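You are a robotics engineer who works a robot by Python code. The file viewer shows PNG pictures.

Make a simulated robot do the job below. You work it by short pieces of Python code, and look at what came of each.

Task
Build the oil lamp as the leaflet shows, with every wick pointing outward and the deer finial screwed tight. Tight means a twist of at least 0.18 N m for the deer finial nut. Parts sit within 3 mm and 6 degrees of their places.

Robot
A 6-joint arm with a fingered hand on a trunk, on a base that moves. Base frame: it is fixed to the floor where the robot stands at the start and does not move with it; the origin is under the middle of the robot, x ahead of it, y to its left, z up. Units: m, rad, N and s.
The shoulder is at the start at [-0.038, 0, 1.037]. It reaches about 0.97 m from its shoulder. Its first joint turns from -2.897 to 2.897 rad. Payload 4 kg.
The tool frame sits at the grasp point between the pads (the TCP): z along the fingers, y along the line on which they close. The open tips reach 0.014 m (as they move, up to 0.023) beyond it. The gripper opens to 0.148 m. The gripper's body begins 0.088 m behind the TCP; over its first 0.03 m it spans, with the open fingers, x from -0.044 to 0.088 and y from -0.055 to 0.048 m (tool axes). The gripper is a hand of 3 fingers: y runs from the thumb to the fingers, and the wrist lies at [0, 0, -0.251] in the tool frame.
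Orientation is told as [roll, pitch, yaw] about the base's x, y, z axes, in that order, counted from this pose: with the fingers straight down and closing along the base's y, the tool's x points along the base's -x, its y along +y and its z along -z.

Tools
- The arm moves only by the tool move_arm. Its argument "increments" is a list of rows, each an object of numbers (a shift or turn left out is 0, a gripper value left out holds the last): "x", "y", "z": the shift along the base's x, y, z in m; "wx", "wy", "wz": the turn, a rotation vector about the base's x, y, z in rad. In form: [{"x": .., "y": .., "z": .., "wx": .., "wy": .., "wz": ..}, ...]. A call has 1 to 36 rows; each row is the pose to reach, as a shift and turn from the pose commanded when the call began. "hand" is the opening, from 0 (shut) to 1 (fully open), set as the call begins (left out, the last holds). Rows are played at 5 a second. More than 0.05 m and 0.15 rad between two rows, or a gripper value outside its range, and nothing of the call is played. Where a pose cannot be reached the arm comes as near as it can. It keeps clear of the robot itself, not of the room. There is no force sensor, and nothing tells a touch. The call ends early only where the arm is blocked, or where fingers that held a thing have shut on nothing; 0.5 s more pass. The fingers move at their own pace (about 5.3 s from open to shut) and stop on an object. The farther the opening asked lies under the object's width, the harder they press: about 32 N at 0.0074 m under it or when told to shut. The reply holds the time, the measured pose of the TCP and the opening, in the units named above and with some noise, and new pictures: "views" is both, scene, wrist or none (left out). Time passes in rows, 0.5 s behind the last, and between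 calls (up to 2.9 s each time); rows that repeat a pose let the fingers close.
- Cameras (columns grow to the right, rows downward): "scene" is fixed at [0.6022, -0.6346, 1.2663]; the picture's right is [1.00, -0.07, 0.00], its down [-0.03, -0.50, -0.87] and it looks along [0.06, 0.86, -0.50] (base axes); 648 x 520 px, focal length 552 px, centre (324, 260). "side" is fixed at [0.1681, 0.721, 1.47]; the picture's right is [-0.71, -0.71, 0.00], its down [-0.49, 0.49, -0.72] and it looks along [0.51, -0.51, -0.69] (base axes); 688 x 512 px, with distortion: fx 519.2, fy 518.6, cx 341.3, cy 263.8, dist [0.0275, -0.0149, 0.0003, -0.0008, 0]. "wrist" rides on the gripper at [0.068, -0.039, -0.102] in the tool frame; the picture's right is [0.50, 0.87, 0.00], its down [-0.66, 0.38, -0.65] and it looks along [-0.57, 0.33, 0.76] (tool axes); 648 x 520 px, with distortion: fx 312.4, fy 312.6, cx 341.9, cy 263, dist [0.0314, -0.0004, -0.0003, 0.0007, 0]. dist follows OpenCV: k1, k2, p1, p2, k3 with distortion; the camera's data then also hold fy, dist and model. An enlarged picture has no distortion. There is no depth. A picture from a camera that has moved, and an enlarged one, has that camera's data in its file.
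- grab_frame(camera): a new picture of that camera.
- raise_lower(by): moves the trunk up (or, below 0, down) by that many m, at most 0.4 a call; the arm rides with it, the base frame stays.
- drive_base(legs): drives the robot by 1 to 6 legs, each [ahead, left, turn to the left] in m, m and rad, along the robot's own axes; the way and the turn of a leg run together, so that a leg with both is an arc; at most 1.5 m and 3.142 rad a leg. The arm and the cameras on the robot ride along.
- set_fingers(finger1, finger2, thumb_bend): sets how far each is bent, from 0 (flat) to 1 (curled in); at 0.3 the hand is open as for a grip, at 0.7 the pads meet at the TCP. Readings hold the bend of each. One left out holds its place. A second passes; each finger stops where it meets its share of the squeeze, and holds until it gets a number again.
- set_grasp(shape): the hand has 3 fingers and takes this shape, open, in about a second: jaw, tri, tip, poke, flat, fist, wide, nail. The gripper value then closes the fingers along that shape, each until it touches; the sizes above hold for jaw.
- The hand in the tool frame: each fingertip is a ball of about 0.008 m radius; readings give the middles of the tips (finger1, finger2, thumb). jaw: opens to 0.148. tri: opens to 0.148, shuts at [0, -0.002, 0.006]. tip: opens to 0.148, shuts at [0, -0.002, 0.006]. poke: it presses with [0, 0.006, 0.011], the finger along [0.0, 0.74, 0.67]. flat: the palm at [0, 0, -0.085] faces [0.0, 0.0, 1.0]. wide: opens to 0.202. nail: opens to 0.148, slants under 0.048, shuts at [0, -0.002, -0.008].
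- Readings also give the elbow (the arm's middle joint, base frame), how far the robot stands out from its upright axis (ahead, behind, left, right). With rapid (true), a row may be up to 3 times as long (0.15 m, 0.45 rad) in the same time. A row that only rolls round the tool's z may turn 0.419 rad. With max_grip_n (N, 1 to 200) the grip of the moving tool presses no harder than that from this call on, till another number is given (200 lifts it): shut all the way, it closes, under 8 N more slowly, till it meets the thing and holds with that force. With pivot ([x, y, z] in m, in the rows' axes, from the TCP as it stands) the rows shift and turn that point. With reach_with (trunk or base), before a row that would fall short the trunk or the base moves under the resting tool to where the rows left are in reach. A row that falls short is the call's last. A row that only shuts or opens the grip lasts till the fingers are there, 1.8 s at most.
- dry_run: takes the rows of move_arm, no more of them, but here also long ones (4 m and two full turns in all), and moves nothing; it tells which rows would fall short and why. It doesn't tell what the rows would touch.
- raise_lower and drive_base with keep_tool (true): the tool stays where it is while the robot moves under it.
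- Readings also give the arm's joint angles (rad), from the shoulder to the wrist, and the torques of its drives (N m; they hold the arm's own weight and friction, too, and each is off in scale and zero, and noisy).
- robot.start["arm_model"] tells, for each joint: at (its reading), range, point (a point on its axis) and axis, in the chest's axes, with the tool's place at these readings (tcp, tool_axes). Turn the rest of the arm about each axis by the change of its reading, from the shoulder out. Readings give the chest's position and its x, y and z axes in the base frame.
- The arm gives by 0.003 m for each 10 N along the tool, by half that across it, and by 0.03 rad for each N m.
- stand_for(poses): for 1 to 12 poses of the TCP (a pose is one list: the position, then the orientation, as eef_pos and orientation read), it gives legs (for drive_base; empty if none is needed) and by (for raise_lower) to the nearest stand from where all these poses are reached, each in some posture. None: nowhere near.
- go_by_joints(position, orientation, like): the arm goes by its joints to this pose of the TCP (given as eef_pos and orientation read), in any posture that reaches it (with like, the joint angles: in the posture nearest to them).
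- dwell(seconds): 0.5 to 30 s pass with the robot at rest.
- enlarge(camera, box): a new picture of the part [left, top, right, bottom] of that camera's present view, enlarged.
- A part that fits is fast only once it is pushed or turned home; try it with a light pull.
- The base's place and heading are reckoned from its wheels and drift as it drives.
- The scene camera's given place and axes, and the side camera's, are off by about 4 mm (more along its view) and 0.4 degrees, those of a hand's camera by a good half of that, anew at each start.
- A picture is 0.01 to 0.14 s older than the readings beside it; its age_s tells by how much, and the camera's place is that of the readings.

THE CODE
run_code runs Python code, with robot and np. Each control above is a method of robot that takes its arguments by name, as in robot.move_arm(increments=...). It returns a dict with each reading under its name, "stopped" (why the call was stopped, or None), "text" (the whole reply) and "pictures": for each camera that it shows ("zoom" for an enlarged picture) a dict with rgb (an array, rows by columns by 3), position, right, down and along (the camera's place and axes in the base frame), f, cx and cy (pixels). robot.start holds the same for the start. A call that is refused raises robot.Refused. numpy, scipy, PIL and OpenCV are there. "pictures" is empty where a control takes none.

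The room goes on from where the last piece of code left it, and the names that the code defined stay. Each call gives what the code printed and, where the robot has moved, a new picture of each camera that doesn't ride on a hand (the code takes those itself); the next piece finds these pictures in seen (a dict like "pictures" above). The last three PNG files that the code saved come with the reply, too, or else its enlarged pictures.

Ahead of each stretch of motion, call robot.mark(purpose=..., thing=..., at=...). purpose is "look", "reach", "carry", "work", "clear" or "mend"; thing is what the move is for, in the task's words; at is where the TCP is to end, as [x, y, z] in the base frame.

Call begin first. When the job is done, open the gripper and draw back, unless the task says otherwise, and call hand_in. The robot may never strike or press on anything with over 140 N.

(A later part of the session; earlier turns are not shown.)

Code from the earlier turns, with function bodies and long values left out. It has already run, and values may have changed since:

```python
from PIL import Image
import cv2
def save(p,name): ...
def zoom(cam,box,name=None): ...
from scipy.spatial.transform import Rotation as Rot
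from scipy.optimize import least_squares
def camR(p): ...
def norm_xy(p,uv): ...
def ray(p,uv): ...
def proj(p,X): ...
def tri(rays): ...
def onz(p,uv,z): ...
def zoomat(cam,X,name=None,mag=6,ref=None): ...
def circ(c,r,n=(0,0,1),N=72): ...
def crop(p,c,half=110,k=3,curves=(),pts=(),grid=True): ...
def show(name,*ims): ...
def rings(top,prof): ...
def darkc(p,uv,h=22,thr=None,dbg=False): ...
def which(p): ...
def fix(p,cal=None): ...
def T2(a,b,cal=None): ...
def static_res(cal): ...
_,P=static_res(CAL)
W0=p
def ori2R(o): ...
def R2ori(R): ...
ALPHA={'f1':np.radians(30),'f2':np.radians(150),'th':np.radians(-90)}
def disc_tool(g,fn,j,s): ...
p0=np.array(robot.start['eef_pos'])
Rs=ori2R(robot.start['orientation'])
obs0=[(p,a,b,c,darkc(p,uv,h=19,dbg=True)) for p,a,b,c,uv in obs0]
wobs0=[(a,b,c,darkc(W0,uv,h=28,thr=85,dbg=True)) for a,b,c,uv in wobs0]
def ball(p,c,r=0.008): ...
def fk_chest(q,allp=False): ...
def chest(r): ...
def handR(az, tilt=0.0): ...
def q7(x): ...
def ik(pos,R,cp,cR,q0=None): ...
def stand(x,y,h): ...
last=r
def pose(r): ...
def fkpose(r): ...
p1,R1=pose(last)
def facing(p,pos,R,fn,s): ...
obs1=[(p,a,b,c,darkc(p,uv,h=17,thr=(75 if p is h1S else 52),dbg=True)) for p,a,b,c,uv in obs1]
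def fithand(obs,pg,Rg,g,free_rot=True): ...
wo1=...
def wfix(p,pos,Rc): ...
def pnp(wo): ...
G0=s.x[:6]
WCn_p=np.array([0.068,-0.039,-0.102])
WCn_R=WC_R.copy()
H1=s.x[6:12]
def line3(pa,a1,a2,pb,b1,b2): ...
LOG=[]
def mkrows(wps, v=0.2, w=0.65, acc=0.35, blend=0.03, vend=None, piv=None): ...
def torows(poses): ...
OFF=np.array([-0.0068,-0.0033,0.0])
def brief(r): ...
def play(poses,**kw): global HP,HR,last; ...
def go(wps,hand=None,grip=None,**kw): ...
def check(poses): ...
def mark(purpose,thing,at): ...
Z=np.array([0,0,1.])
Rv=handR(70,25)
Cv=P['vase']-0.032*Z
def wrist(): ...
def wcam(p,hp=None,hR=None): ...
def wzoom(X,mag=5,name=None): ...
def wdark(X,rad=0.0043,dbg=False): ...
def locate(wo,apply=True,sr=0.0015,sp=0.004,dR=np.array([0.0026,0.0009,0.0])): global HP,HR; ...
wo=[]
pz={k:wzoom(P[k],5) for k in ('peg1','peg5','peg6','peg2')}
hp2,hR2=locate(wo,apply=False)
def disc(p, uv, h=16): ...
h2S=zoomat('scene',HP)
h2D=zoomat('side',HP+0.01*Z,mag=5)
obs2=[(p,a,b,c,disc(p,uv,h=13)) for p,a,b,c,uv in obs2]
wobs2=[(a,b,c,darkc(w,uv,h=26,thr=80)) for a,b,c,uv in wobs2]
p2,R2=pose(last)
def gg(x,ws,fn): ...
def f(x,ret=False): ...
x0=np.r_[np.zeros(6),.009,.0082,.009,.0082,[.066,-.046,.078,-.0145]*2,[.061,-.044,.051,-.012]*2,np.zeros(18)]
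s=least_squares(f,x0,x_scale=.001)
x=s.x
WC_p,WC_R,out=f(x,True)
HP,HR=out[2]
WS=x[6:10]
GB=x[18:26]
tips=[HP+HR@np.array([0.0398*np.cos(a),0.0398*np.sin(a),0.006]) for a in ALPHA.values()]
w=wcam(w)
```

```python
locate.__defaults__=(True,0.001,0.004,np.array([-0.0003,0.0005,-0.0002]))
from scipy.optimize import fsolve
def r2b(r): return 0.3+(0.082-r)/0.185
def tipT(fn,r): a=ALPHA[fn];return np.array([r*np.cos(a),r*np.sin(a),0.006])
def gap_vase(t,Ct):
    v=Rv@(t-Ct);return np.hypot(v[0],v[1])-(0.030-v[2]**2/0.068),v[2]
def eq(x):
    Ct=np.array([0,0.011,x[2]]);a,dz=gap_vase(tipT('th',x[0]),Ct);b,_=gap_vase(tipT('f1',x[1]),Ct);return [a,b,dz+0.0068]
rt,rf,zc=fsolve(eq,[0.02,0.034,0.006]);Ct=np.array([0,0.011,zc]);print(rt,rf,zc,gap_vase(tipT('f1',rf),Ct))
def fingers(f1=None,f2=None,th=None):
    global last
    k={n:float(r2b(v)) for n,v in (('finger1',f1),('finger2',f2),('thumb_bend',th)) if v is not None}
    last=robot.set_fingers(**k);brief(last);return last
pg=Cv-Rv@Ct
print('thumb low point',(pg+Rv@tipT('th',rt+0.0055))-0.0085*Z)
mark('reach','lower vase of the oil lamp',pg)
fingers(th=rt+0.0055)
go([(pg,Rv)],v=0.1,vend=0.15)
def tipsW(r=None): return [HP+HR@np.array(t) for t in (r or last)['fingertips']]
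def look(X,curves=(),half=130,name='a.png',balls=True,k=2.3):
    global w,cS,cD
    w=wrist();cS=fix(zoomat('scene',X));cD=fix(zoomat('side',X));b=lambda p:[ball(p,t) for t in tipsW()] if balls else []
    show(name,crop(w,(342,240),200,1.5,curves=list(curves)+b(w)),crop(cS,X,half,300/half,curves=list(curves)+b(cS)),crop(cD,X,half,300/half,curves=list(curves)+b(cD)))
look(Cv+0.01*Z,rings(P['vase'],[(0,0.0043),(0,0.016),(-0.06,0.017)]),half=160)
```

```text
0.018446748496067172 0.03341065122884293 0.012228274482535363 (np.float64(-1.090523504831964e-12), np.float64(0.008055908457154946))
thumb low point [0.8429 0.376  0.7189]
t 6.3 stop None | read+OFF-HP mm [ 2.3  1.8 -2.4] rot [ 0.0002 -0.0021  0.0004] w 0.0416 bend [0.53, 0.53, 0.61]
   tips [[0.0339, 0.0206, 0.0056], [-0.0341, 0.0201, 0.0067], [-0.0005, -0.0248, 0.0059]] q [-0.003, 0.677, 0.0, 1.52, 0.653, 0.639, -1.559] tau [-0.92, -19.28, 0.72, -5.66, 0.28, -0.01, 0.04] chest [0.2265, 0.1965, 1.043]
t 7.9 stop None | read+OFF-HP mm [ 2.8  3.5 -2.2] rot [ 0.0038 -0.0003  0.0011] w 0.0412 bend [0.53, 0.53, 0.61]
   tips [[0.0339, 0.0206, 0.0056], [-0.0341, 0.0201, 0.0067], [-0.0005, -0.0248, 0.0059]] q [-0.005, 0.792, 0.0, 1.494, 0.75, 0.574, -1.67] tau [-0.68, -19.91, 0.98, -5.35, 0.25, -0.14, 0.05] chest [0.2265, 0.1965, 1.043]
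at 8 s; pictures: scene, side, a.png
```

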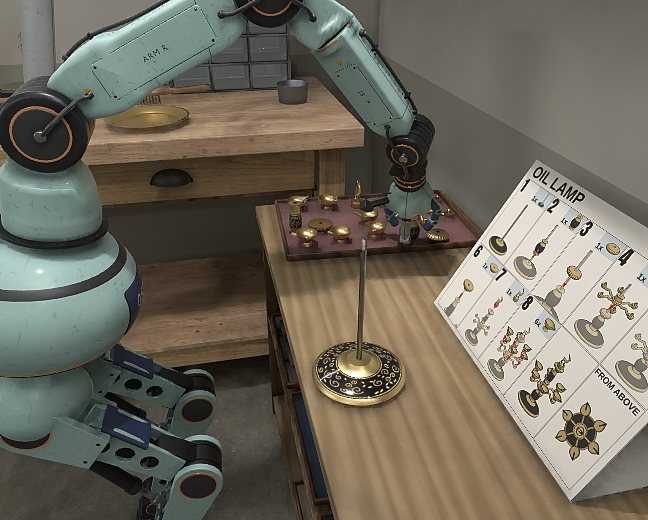

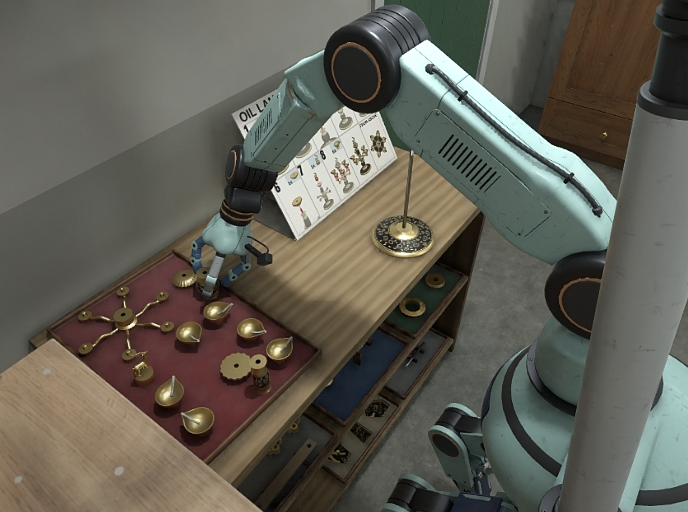

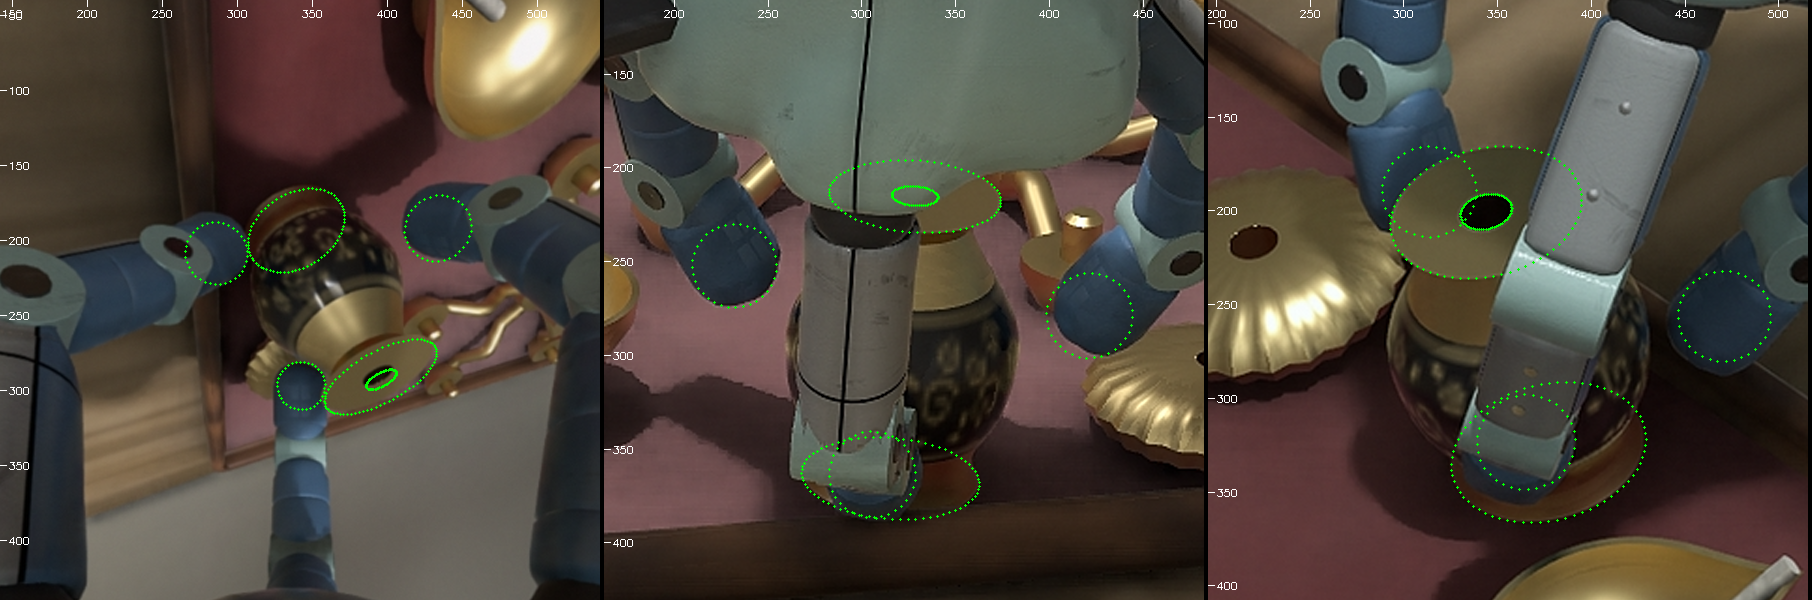

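```python
def locate2(wo,dobs,g,apply=True,sp=0.003):
    global HP,HR
    Rr=Rot.from_rotvec([-0.0003,0.0005,-0.0002]).as_matrix()@ori2R(last['orientation'])
    def f(x):
        R=Rot.from_rotvec(x[3:]).as_matrix()@Rr;res=[]
        for p,X,uv,sig in wo:
            q=wcam(p,HP+x[:3],R);res+=list((proj(q,X)[0]-uv)/q['f']*((X-q['position'])@q['along'])/sig)
        for p,fn,j,s,uv in dobs: res+=list((proj(p,HP+x[:3]+R@disc_tool(gg(g,WS,fn),fn,j,s))[0]-uv)/0.7)
        return np.r_[res,x[3:]/0.001,x[:3]/sp]
    s=least_squares(f,np.zeros(6),x_scale=0.001);Rn=Rot.from_rotvec(s.x[3:]).as_matrix()@Rr
    print('locate: dp mm',s.x[:3]*1000,'drot',Rot.from_matrix(Rn@HR.T).as_rotvec(),'res',np.round(s.fun[:-6],1),'| true-read mm',(HP+s.x[:3]-last['eef_pos'])*1000)
    if apply: HP=HP+s.x[:3];HR=Rn
cS=fix(zoomat('scene',Cv+0.01*Z));cD=fix(zoomat('side',Cv+0.01*Z))
dob=[]
for p,fn,j,sd in [(cS,'f1',1,-1),(cS,'f2',1,1),(cS,'f2',0,1),(cD,'f2',1,-1),(cD,'f2',0,-1)]:
    uv=proj(p,HP+HR@disc_tool(gg(GB,WS,fn),fn,j,sd))[0];dob.append((p,fn,j,sd,disc(p,uv+([-2,2] if p is cD else [0,-2]),h=14)))
p,uv=wdark(P['vase'],dbg=True)
locate2([(p,P['vase'],uv,0.0002)],dob,GB,apply=False)
```

```text
disc [184.6188 217.933 ] [187.7471 215.0481] [ 9.9596 18.2051]
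  disc [470.2197 253.0011] [473.2497 251.0526] [11.1587 18.7016]
  disc [494.217 186.896] [498.4504 185.1901] [12.8855 21.3037]
  disc [276.6431 134.3806] [272.5676 131.8935] [13.5968 20.0055]
  disc [284.6911  42.7013] [279.9518  39.7834] [15.025  22.3914]
  dark (np.int64(321), np.int64(256)) [322.745  255.5233] [18.4998 45.6797]
locate: dp mm [1.3986 1.5413 0.6637] drot [0.0035 0.0007 0.001 ] res [-1.1  0.   0.2  1.5  0.1  0.5 -1.3  0.5 -0.9 -1.2  0.2 -0.8] | true-read mm [-8.1998 -5.2228  2.9031]
at 8 s; pictures: 073_zoom.png, 074_zoom.png, 075_zoom.png
```

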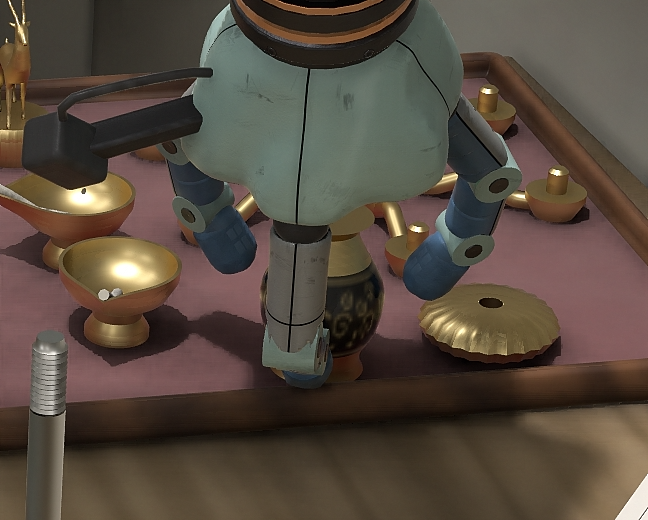

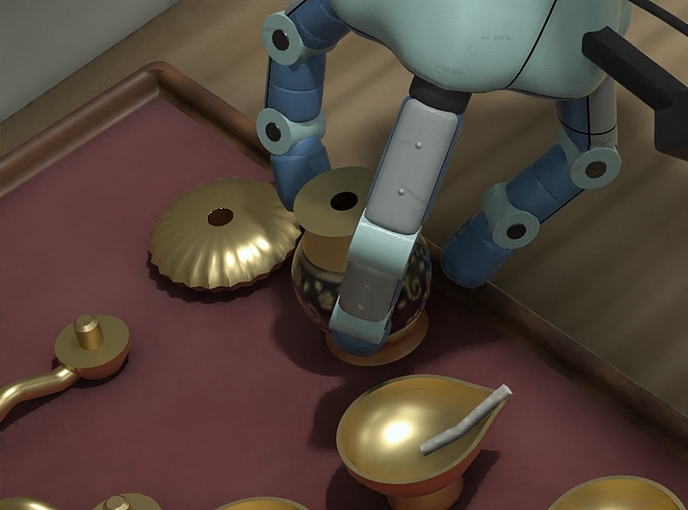

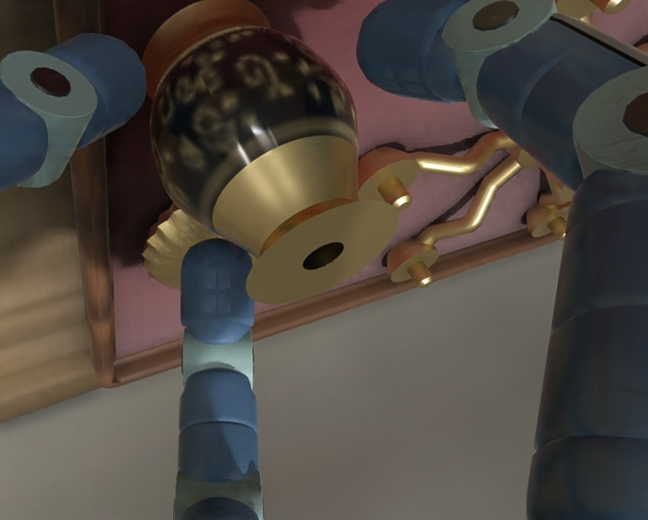

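```python
# commanded pose in the robot's own frame, rebuilt from the increments
cA_p,cA_R=p1+np.array([0.0005,-0.0004,-0.001]),R1
HPa=p1+H1[:3];HRa=Rot.from_rotvec(H1[3:]).as_matrix()@R1
cB_p=cA_p+(LOG[0][0]-HPa);cB_R=LOG[0][1]@HRa.T@cA_R
cC_p=cB_p+(LOG[1][0]-out[2][0]);cC_R=LOG[1][1]@out[2][1].T@cB_R
for (a,b),l in (((cB_p,cB_R),LOG[0]),((cC_p,cC_R),LOG[1])):
    r=l[2];q=np.delete(r['joint angles'],2);qc,_=ik(a,b,*chest(r),q)
    print('q-qc',q-qc,'read-cmd',(np.array(r['eef_pos'])-a)*1000,'fk-cmd',(fkpose(r)[0]-a)*1000,Rot.from_matrix(ori2R(r['orientation'])@b.T).as_rotvec())
pp=robot.grab_frame(camera='wrist')['pictures']['wrist'];Rw=camR(pp).T@WCn_R;print((np.array(pp['position'])-Rw@WCn_p-cC_p)*1000,Rot.from_matrix(Rw@cC_R.T).as_rotvec())
print(last['text'])
Image.fromarray(np.zeros((8,8,3),np.uint8)).save('a.png')
```

```text
q-qc [ 0.0018  0.0049 -0.0065 -0.0017  0.0011  0.003 ] read-cmd [ 1.947   0.2671 -1.7482] fk-cmd [ 1.7802 -0.9804 -1.13  ] [-0.0023  0.0013 -0.0009]
q-qc [-0.0006  0.0064 -0.0142 -0.0063  0.0063  0.0105] read-cmd [ 2.3263  1.6493 -1.4239] fk-cmd [ 2.8971  1.1756 -0.0584] [ 0.0006  0.0013 -0.0003]
[ 2.3954  1.6429 -1.9876] [ 0.0019  0.0022 -0.0031]
time_s: 7.9
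eef_pos: [0.8591, 0.4008, 0.7407]
orientation: [0.44, 0.001, -0.348]
gripper_width: 0.0412
shape: fingers
bend: [0.53, 0.53, 0.61]
fingertips: [[0.0339, 0.0206, 0.0056], [-0.0341, 0.0201, 0.0067], [-0.0005, -0.0248, 0.0059]]
joint angles: [-0.005, 0.792, 0.0, 1.494, 0.75, 0.574, -1.67]
joint torques: [-0.68, -19.91, 0.98, -5.35, 0.25, -0.14, 0.05]
elbow: [0.5818, 0.2619, 1.2143]
joints allow a turn about the tool's z of: [4.712, -1.222]
trunk travel left (down, up): [-0.188, 0.129]
robot x, y, heading: [0.2945, 0.2066, 0.163]
stands out: [0.655, 0.311, 0.331, 0.26]
chest position: [0.2265, 0.1965, 1.043]
chest axes: [[0.9695, 0.1628, -0.1831], [-0.1656, 0.9862, 0.0], [0.1806, 0.0303, 0.9831]]
at 8 s; pictures: a.png
```

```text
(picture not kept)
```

```python
locate2([(p,P['vase'],uv,0.0002)],dob,GB)
OFF=np.array([-0.0086,-0.0053,0.0028])
Rv=HR.copy();pg=Cv-Rv@Ct
go([(pg,None)],v=0.05)
fingers(rf-0.0025,rf-0.0025,rt-0.0012)
look(Cv+0.01*Z,rings(P['vase'],[(0,0.0043),(0,0.016),(-0.06,0.017)]),half=160)
```

```text
locate: dp mm [1.3986 1.5413 0.6637] drot [0.0035 0.0007 0.001 ] res [-1.1  0.   0.2  1.5  0.1  0.5 -1.3  0.5 -0.9 -1.2  0.2 -0.8] | true-read mm [-8.1998 -5.2228  2.9031]
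t 8.3 stop None | read+OFF-HP mm [-0.  -0.   1.4] rot [ 0.0025 -0.0007 -0.0039] w 0.0411 bend [0.53, 0.53, 0.61]
   tips [[0.0339, 0.0206, 0.0056], [-0.0341, 0.0201, 0.0067], [-0.0005, -0.0248, 0.0059]] q [-0.002, 0.789, 0.0, 1.506, 0.759, 0.569, -1.681] tau [-0.81, -20.05, 0.68, -5.24, 0.3, 0.03, -0.02] chest [0.2265, 0.1964, 1.043]
t 9.2 stop None | read+OFF-HP mm [-0.   0.2  1.4] rot [ 0.0025 -0.0007 -0.0039] w 0.0281 bend [0.57, 0.57, 0.65]
   tips [[0.0276, 0.0161, 0.0057], [-0.0276, 0.0154, 0.006], [0.0004, -0.0167, 0.006]] q [-0.002, 0.789, 0.0, 1.506, 0.757, 0.571, -1.681] tau [-1.01, -19.85, 0.7, -5.17, 0.21, 0.15, 0.05] chest [0.2266, 0.1965, 1.043]
at 9 s; pictures: scene, side, a.png
```

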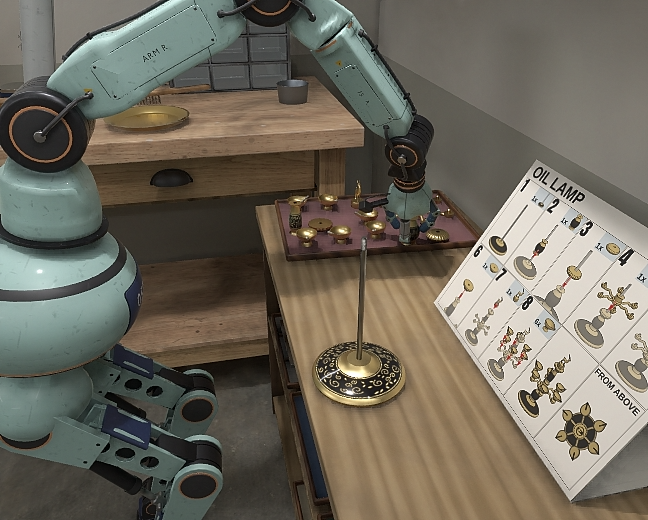

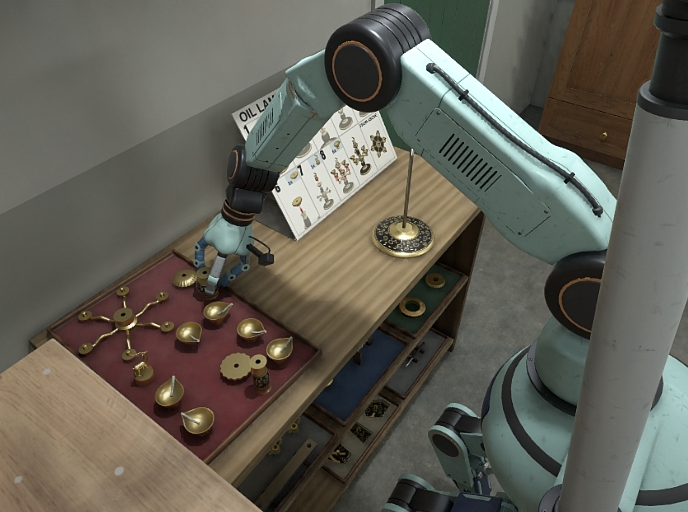

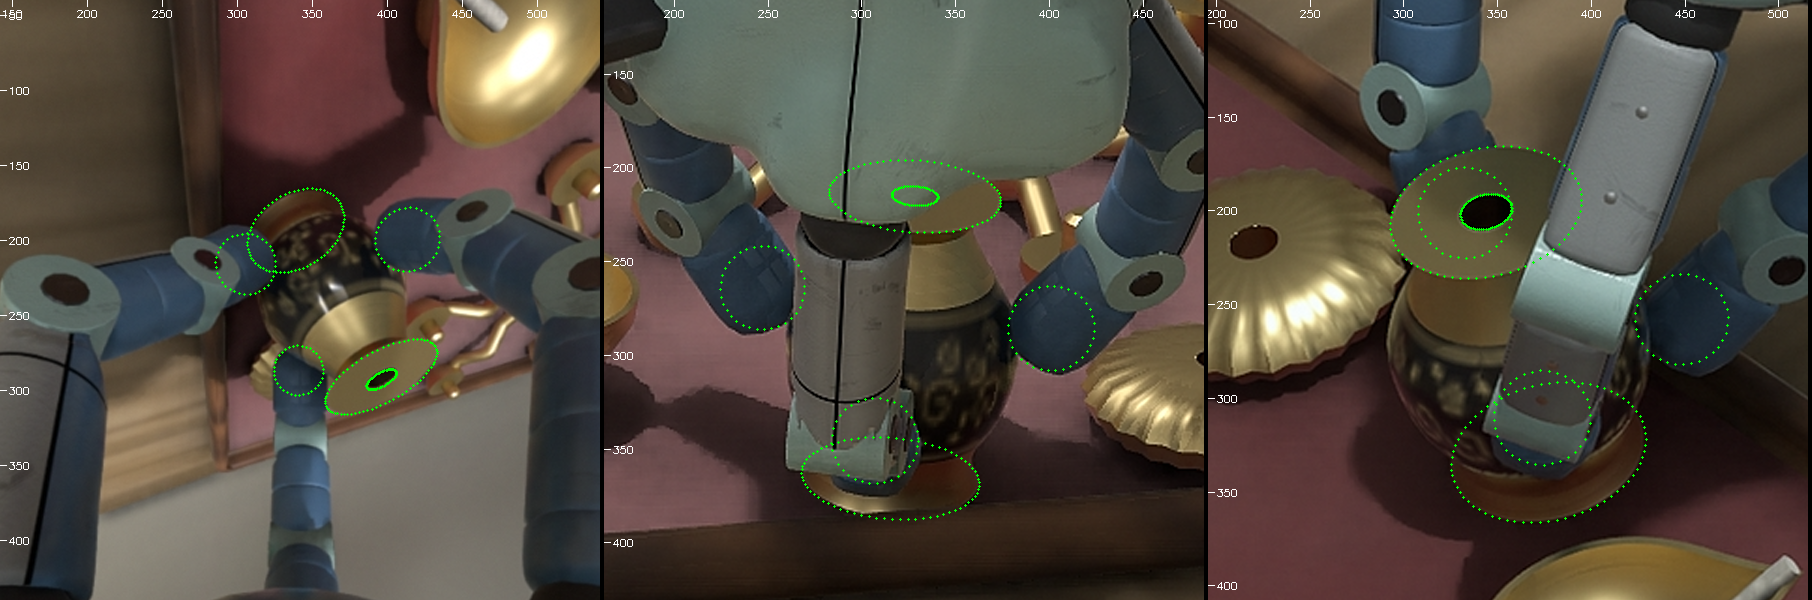

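```python
fingers(rf-0.0065,rf-0.0065,rt-0.0038)
look(Cv+0.01*Z,rings(P['vase'],[(0,0.0043),(0,0.016),(-0.06,0.017)]),half=160)
```

```text
t 10.5 stop None | read+OFF-HP mm [-1.7 -0.5  2.4] rot [ 0.0025 -0.0007 -0.0039] w 0.0239 bend [0.58, 0.58, 0.65]
   tips [[0.0253, 0.0148, 0.0068], [-0.0262, 0.0151, 0.0066], [0.0001, -0.0147, 0.0042]] q [-0.002, 0.787, 0.0, 1.508, 0.761, 0.571, -1.684] tau [-1.59, -18.34, 0.59, -4.59, 0.14, -0.04, 0.01] chest [0.2264, 0.1964, 1.043]
at 10 s; pictures: scene, side, a.png
```

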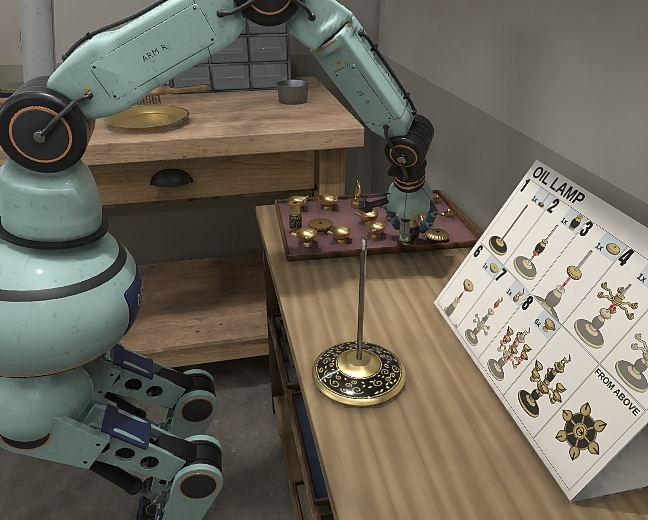

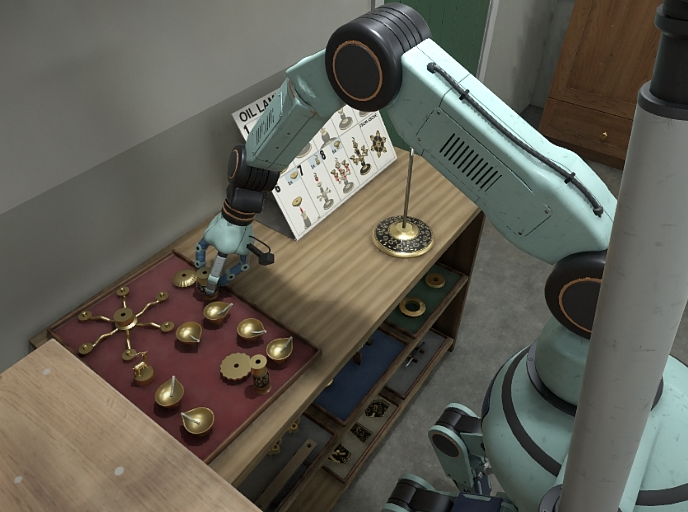

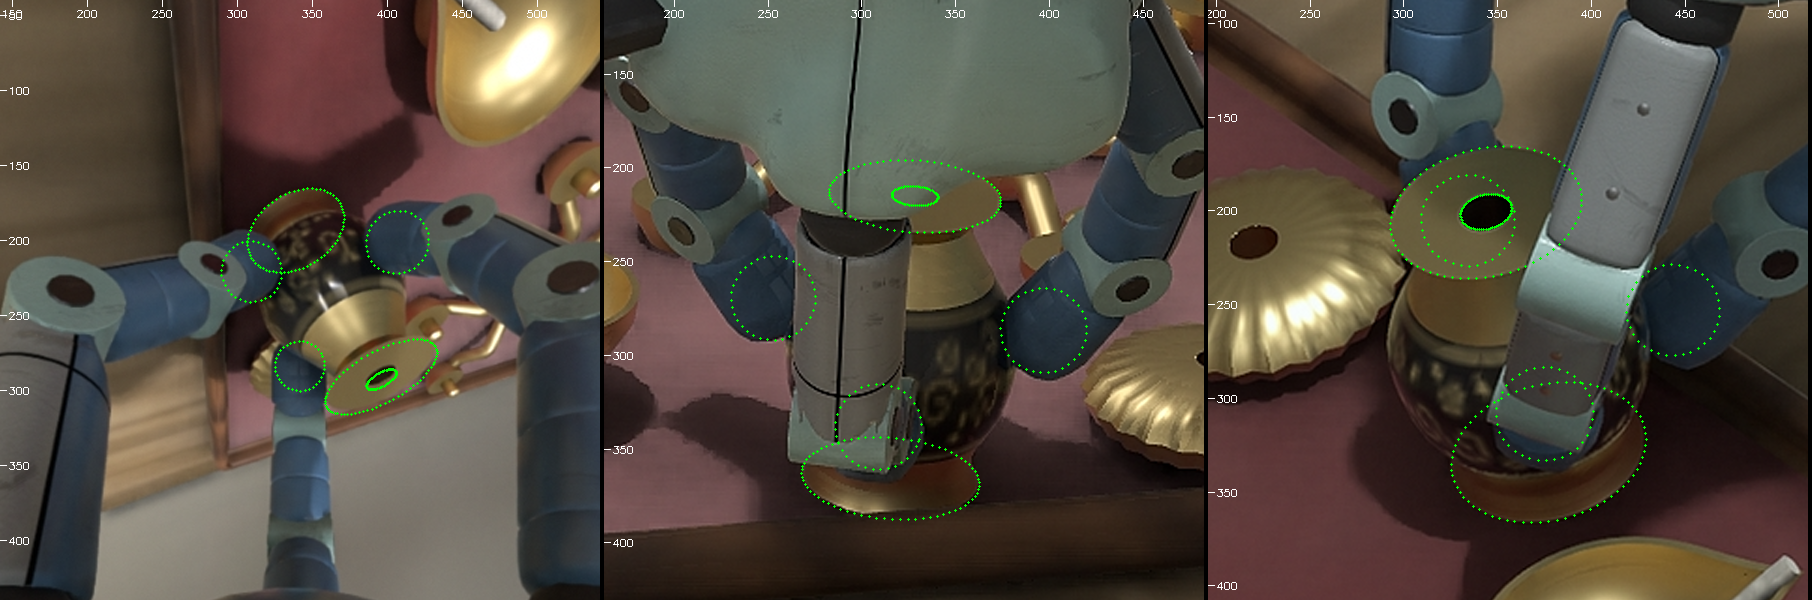

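```python
ROD=P['rodtop'].copy()
vt_top=HR.T@(P['vase']-HP);vt_up=HR.T@Z
mark('carry','lower vase of the oil lamp',P['seat']+0.035*Z)
go([(HP+0.05*Z,None)],v=0.1,acc=0.15)
def partW(t_top,t_up): return HP+HR@t_top,HR@t_up
def ringsN(top,n,prof): return [circ(top+n*dz,r,n) for dz,r in prof]
top,n=partW(vt_top,vt_up)
look(top-0.03*Z,ringsN(top,n,[(0,0.0043),(0,0.016),(-0.06,0.017)]),half=130)
```

```text
t 12.2 stop None | read+OFF-HP mm [-1.6 -0.   1.5] rot [ 0.0025 -0.0007 -0.0039] w 0.0238 bend [0.59, 0.59, 0.66]
   tips [[0.0246, 0.0156, 0.0057], [-0.0252, 0.015, 0.0061], [-0.0001, -0.0147, 0.0061]] q [-0.002, 0.689, 0.0, 1.525, 0.682, 0.628, -1.588] tau [-0.67, -19.49, 0.74, -5.49, 0.22, 0.13, -0.01] chest [0.2266, 0.1965, 1.043]
at 12 s; pictures: scene, side, a.png
```

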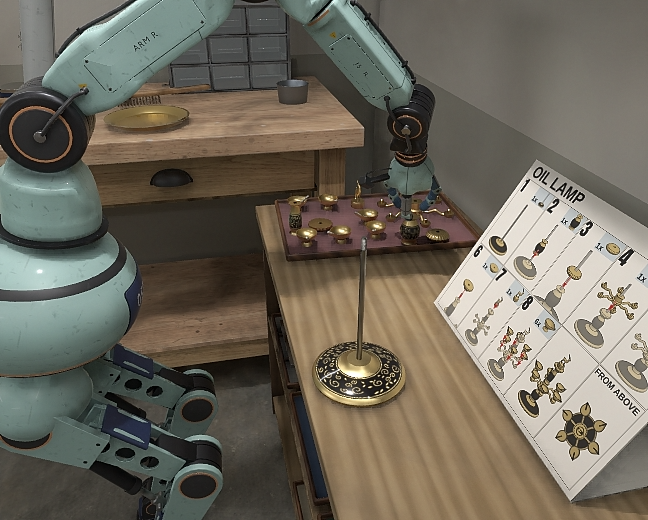

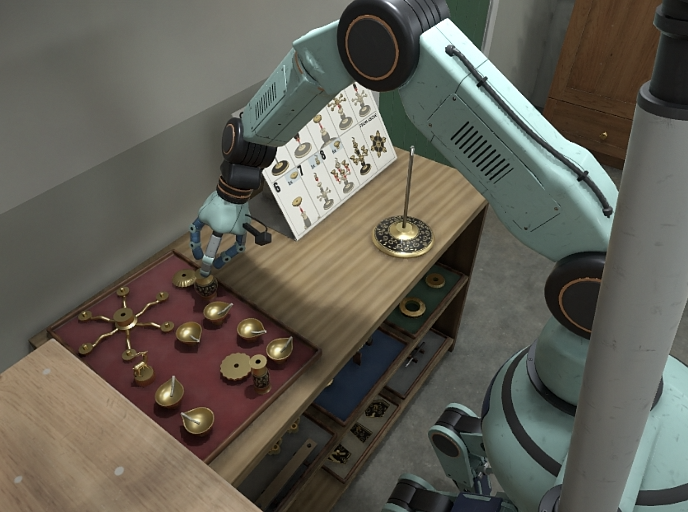

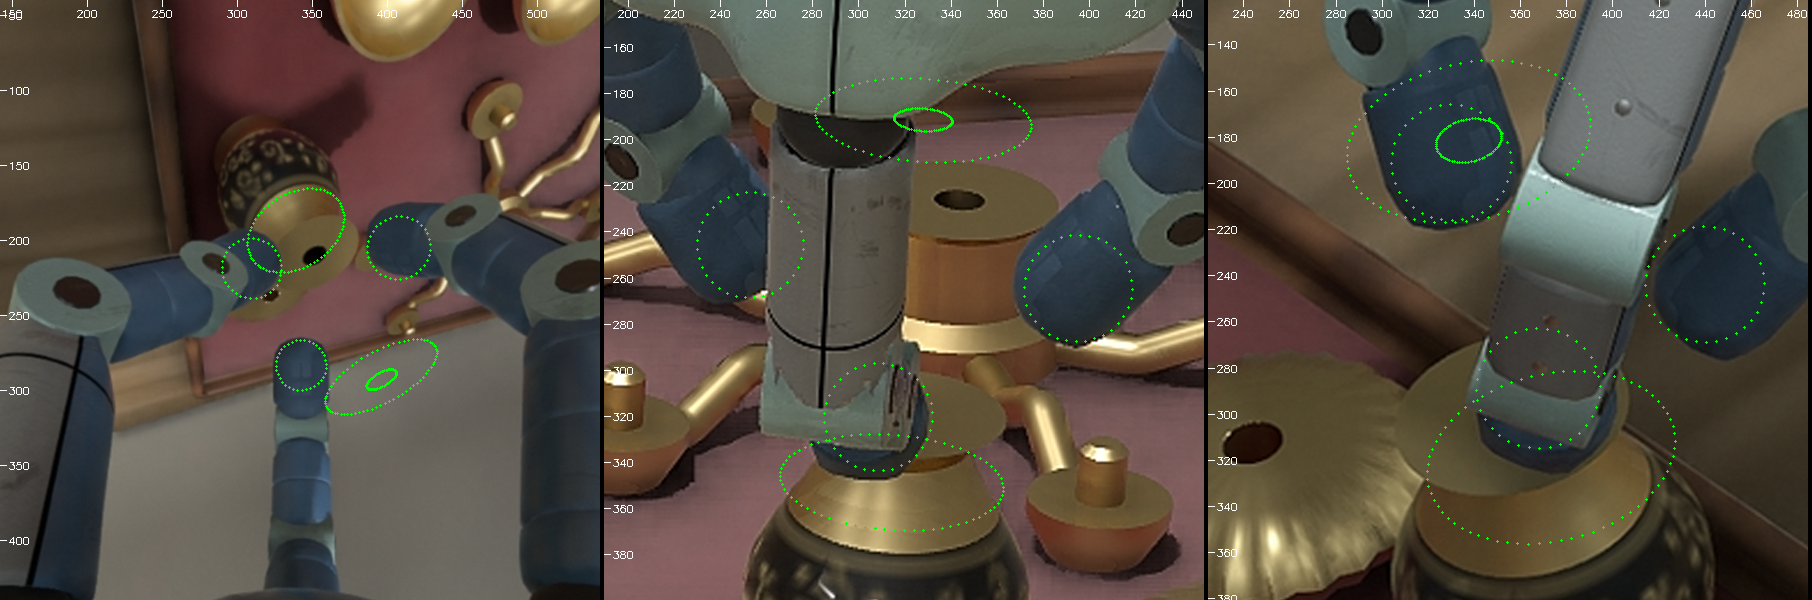

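```python
p,uv=wdark(P['vase'],dbg=True);print(proj(p,P['vase']))
p2_,uv2=wdark(P['hub'],dbg=True) if False else (None,None)
cS=fix(zoomat('scene',Cv+0.01*Z));cD=fix(zoomat('side',Cv+0.01*Z))
cv_=rings(P['vase'],[(0,0.0043),(0,0.016),(-0.032,0.022),(-0.06,0.017)])
show('a.png',crop(cS,Cv,120,3,curves=cv_),crop(cD,Cv,120,3,curves=cv_))
w=wrist();show('b.png',crop(w,(342,240),240,2,curves=[ball(w,t) for t in tipsW()]))
```

```text
dark (np.int64(335), np.int64(263)) [335.5081 262.777 ] [28.0545 43.5126]
[[325.0973 258.9278]]
at 12 s; pictures: a.png, b.png
```

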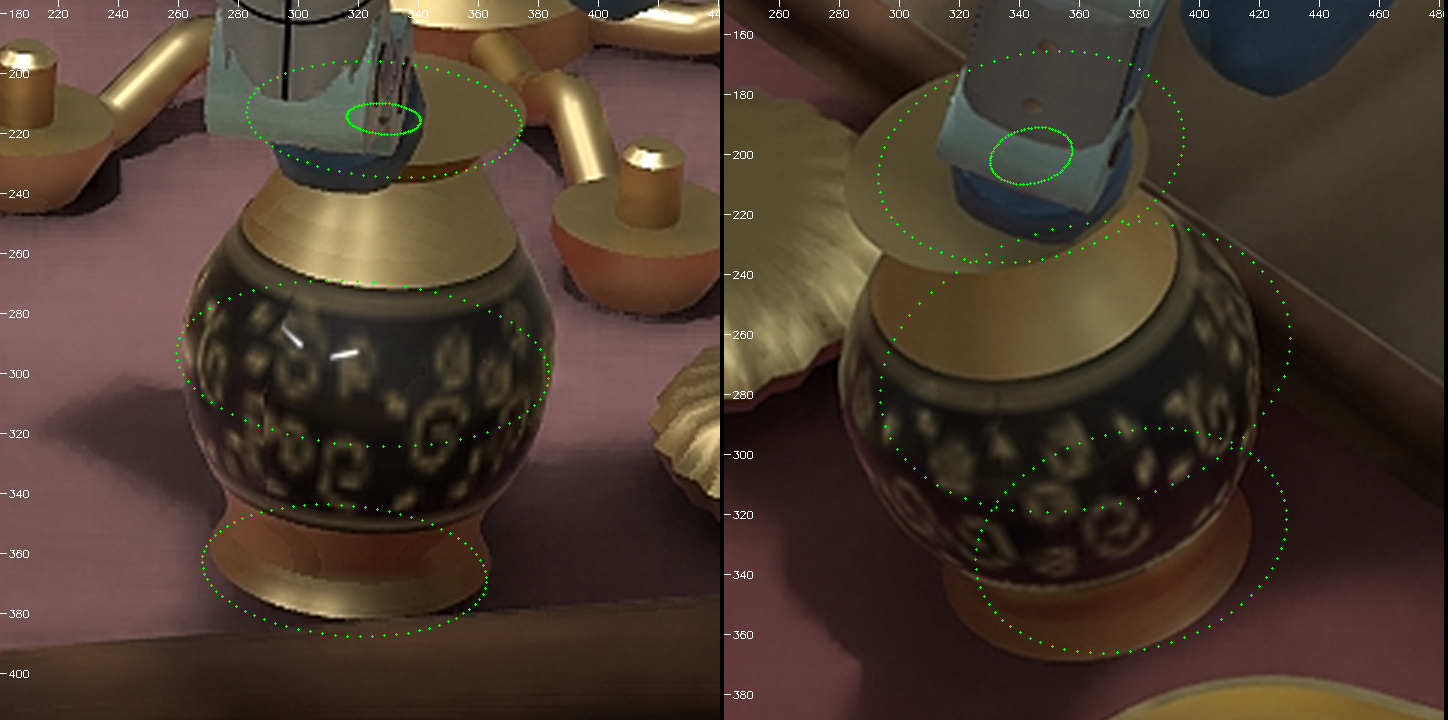

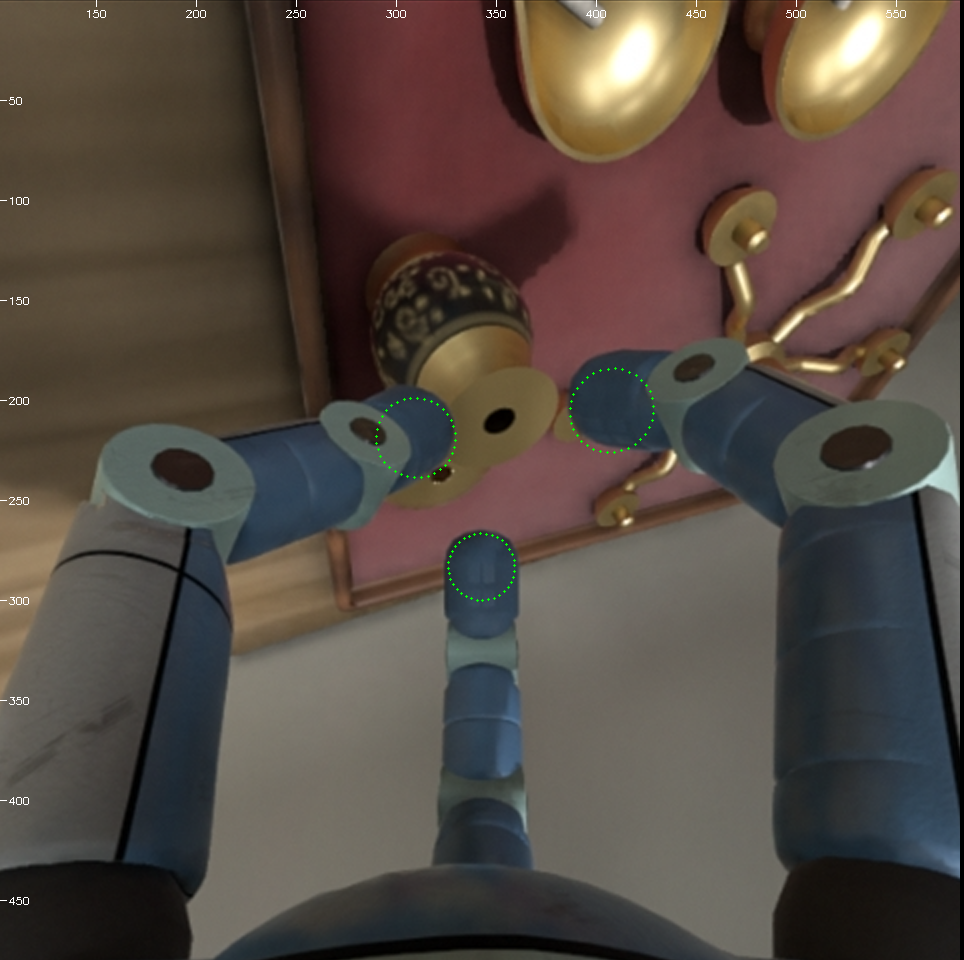

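```python
from scipy.ndimage import map_coordinates, gaussian_filter1d
def brass(c): return (c[...,0]>c[...,2]*1.25)&(c[...,0]>=c[...,1]*0.97)
def edgepts(p,c,r,n=Z,sr=6,N=90,arc=None,inside=brass,minstr=4):
    C=circ(c,r,n,N);uv=proj(p,C);t=np.roll(uv,-1,0)-np.roll(uv,1,0);nr=np.c_[t[:,1],-t[:,0]];nr/=np.linalg.norm(nr,axis=1)[:,None]
    if ((uv-uv.mean(0))*nr).sum()<0: nr=-nr
    v=np.array(p['position'])-c;v-=n*(v@n);v/=np.linalg.norm(v);ca=((C-c)/r)@v
    im=cv2.GaussianBlur(p['rgb'].astype(np.float32),(0,0),0.8);ss=np.arange(-sr-3,sr+3.01,0.25);o=[]
    for i in range(N):
        if arc is not None and not(arc[0]<=ca[i]<=arc[1]): continue
        q=uv[i]+ss[:,None]*nr[i]
        if q.min()<1 or q[:,0].max()>im.shape[1]-2 or q[:,1].max()>im.shape[0]-2: continue
        pr=np.stack([map_coordinates(im[...,k],[q[:,1],q[:,0]],order=1) for k in range(3)],1)
        g=np.linalg.norm(gaussian_filter1d(pr,2,axis=0,order=1),axis=1)*4
        ok=np.zeros(len(ss),bool);ok[12:-12]=(inside(pr[:-24]) if inside else True)&(g[12:-12]>=g[11:-13])&(g[12:-12]>=g[13:-11])
        if not ok.any(): continue
        j=np.argmax(np.where(ok,g,0))
        if g[j]>minstr: o.append(q[j])
    return np.array(o).reshape(-1,2)
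def ringres(p,pts,c,r,n):
    uv=proj(p,circ(c,r,n,180));t=np.roll(uv,-1,0)-np.roll(uv,1,0);nr=np.c_[t[:,1],-t[:,0]];nr/=np.linalg.norm(nr,axis=1)[:,None]
    j=np.argmin(((pts[:,None]-uv[None])**2).sum(2),1);return ((pts-uv[j])*nr[j]).sum(1)
def fitrings(items,top,n=Z,tilt=0,sp=(0.01,0.01,0.01),srs=(8,4,2.5),name=None,half=110,cz=0,quiet=False):
    # items: (pic,dz,r,arc)
    top=np.array(top,float);n=np.array(n,float);x=np.zeros(5)
    def un(x):
        m=Rot.from_rotvec([x[3],x[4],0]).apply(n);return top+x[:3],m
    for sr in srs:
        c,m=un(x);E=[edgepts(p,c+m*dz,r,m,sr,arc=arc) for p,dz,r,arc in items]
        def f(x):
            c,m=un(x);return np.concatenate([ringres(p,e,c+m*dz,r,m) for (p,dz,r,arc),e in zip(items,E) if len(e)])
        def g(x):
            e=f(x)/0.6;return np.r_[np.sign(e)*np.sqrt(np.log1p(e**2)),x[:3]/np.array(sp),x[3:]/max(tilt,1e-6)]
        if sr==srs[0]: x=least_squares(lambda x:np.r_[f(x),30*x[:3]/np.array(sp)*(np.array(sp)<0.002),x[:3]/0.01,x[3:]/max(tilt*0.2,1e-6)],x,x_scale=[1e-3]*3+[1e-2]*2,loss='soft_l1').x
        s=least_squares(g,x,x_scale=[1e-3]*3+[1e-2]*2);x=s.x
    c,m=un(x)
    if not quiet: print('fit',c,'d mm',x[:3]*1000,'axis',m,'inl',[(int((np.abs(ringres(p,e,c+m*dz,r,m))<1).sum()) if len(e) else 0,len(e)) for (p,dz,r,arc),e in zip(items,E)])
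    if name:
        pics=[];[pics.append(i[0]) for i in items if not any(i[0] is q for q in pics)];ims=[]
        for p in pics:
            cu=[circ(c+m*dz,r,m) for q,dz,r,arc in items if q is p];uv=np.vstack([proj(p,a) for a in cu]);ce=(uv.max(0)+uv.min(0))/2;hf=int((uv.max(0)-uv.min(0)).max()/2+25)
            ims.append(crop(p,ce,hf,290/hf,curves=cu))
        show(name,*ims)
    return c,m
c,m=fitrings([(cS,0,0.016,None),(cS,-0.060,0.017,(0,1)),(cD,0,0.016,None),(cD,-0.060,0.017,(0,1))],P['vase']+[0.0015,0.0035,0],sp=(0.01,0.01,1e-4),name='a.png')
P['vase']=c;Cv=c-0.032*Z
Rv=handR(45,31);hv=np.array([np.cos(np.radians(45)),np.sin(np.radians(45)),0])
pg=Cv+0.0015*Z-Rv@np.array([0,0,0.006])
print([pg+Rv@tipT(fn,0.0355) for fn in ALPHA])
ps=mkrows([(pg+0.04*Z-0.009*hv,Rv)],w=0.35);Q=check(ps+[(pg,Rv)]);print(Q)
```

```text
fit [0.8561 0.4117 0.7686] d mm [-0.0317 -0.06    0.0836] axis [-0.  0.  1.] inl [(38, 44), (35, 45), (54, 56), (44, 45)]
[array([0.8452, 0.4442, 0.7472]), array([0.8886, 0.4007, 0.7472]), array([0.8346, 0.3902, 0.7198])]
11 rows; qmin [-0.0653  0.6414  1.524   0.688   0.2714 -1.8267  0.    ] qmax [-0.0049  0.7379  1.7357  1.3412  0.6195 -1.5701  0.    ]
[[-0.0049  0.6958  1.524   0.688   0.6195 -1.5848  0.    ]
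 [-0.007   0.6902  1.542   0.7118  0.5941 -1.5795  0.    ]
 [-0.0111  0.6816  1.5707  0.7535  0.5528 -1.5732  0.    ]
 [-0.017   0.672   1.6043  0.8091  0.503  -1.5701  0.    ]
 [-0.024   0.6633  1.6364  0.8719  0.4538 -1.5732  0.    ]
 [-0.0321  0.6558  1.6669  0.9437  0.4055 -1.5846  0.    ]
 [-0.0413  0.6492  1.6957  1.0275  0.3585 -1.6072  0.    ]
 [-0.0496  0.6447  1.718   1.1084  0.321  -1.637   0.    ]
 [-0.0551  0.6423  1.731   1.1647  0.2988 -1.6618  0.    ]
 [-0.0572  0.6414  1.7357  1.1868  0.2908 -1.6723  0.    ]
 [-0.0653  0.7379  1.6859  1.3412  0.2714 -1.8267  0.    ]]
at 12 s; pictures: a.png
```

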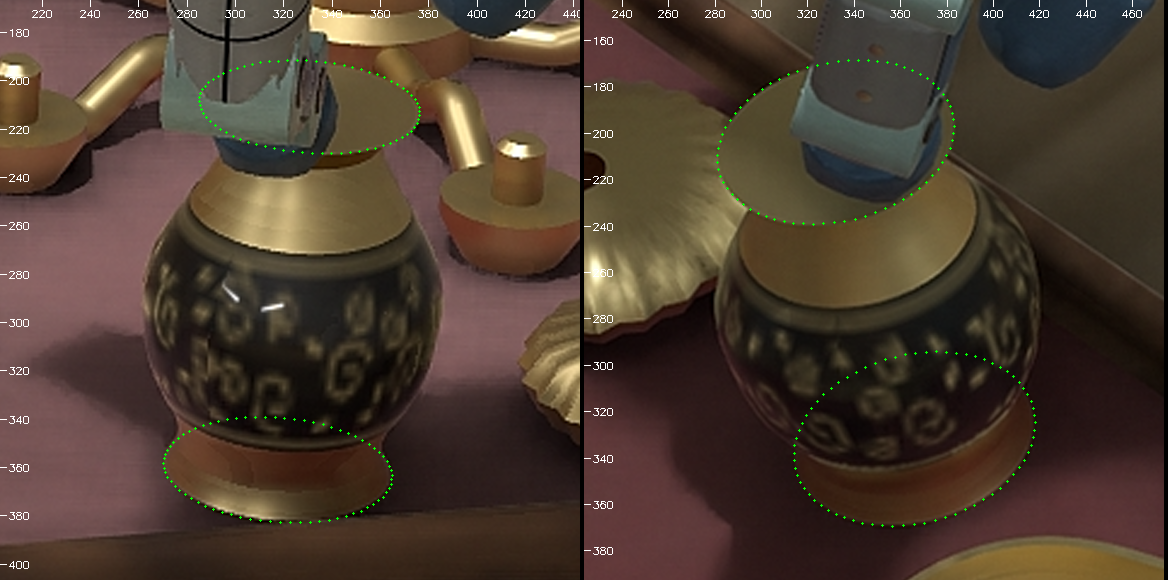

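```python
def r2h(r): return (r-0.008)/0.074
pg=Cv-Rv@np.array([0,0,0.006])
mark('mend','lower vase of the oil lamp',pg)
go([(pg+0.035*Z-0.008*hv,Rv)],w=0.35,hand=r2h(0.0345),grip=25)
wo=[]
for k in ('vase','collar'):
    try:
        p,uv=wdark(P[k],dbg=True);wo.append((p,P[k],uv,0.0002))
    except Exception as e: print(k,e)
locate(wo[:1],apply=False)
look(Cv+0.02*Z,rings(P['vase'],[(0,0.0043),(0,0.016),(-0.06,0.017)])+[circ(P[k],0.003,N=12) for k in P if k[:3] in('peg','hub','col')],half=160)
```

```text
t 14.3 stop None | read+OFF-HP mm [-3.1 -0.1  0.6] rot [0.0021 0.0007 0.0044] w 0.0522 bend [0.56, 0.56, 0.56]
   tips [[0.0297, 0.0161, 0.0054], [-0.0306, 0.0174, 0.0062], [-0.0008, -0.0344, 0.0064]] q [-0.054, 0.649, 0.0, 1.742, 1.229, 0.288, -1.721] tau [-1.42, -18.68, 0.7, -5.0, 0.15, -0.01, 0.01] chest [0.2266, 0.1965, 1.043]
  dark (np.int64(332), np.int64(263)) [332.6313 263.0477] [22.7418 43.6004]
  dark (np.int64(342), np.int64(268)) [346.1129 267.8582] [36.164  68.8305]
locate: dp mm [-0.5636 -1.2096 -1.2367] +- [3.3172 0.6754 2.1494] drot [0.0018 0.0012 0.0042] res [-0. -0.] | true-read mm [-6.0584 -6.4514  0.9955]
at 14 s; pictures: scene, side, a.png
```

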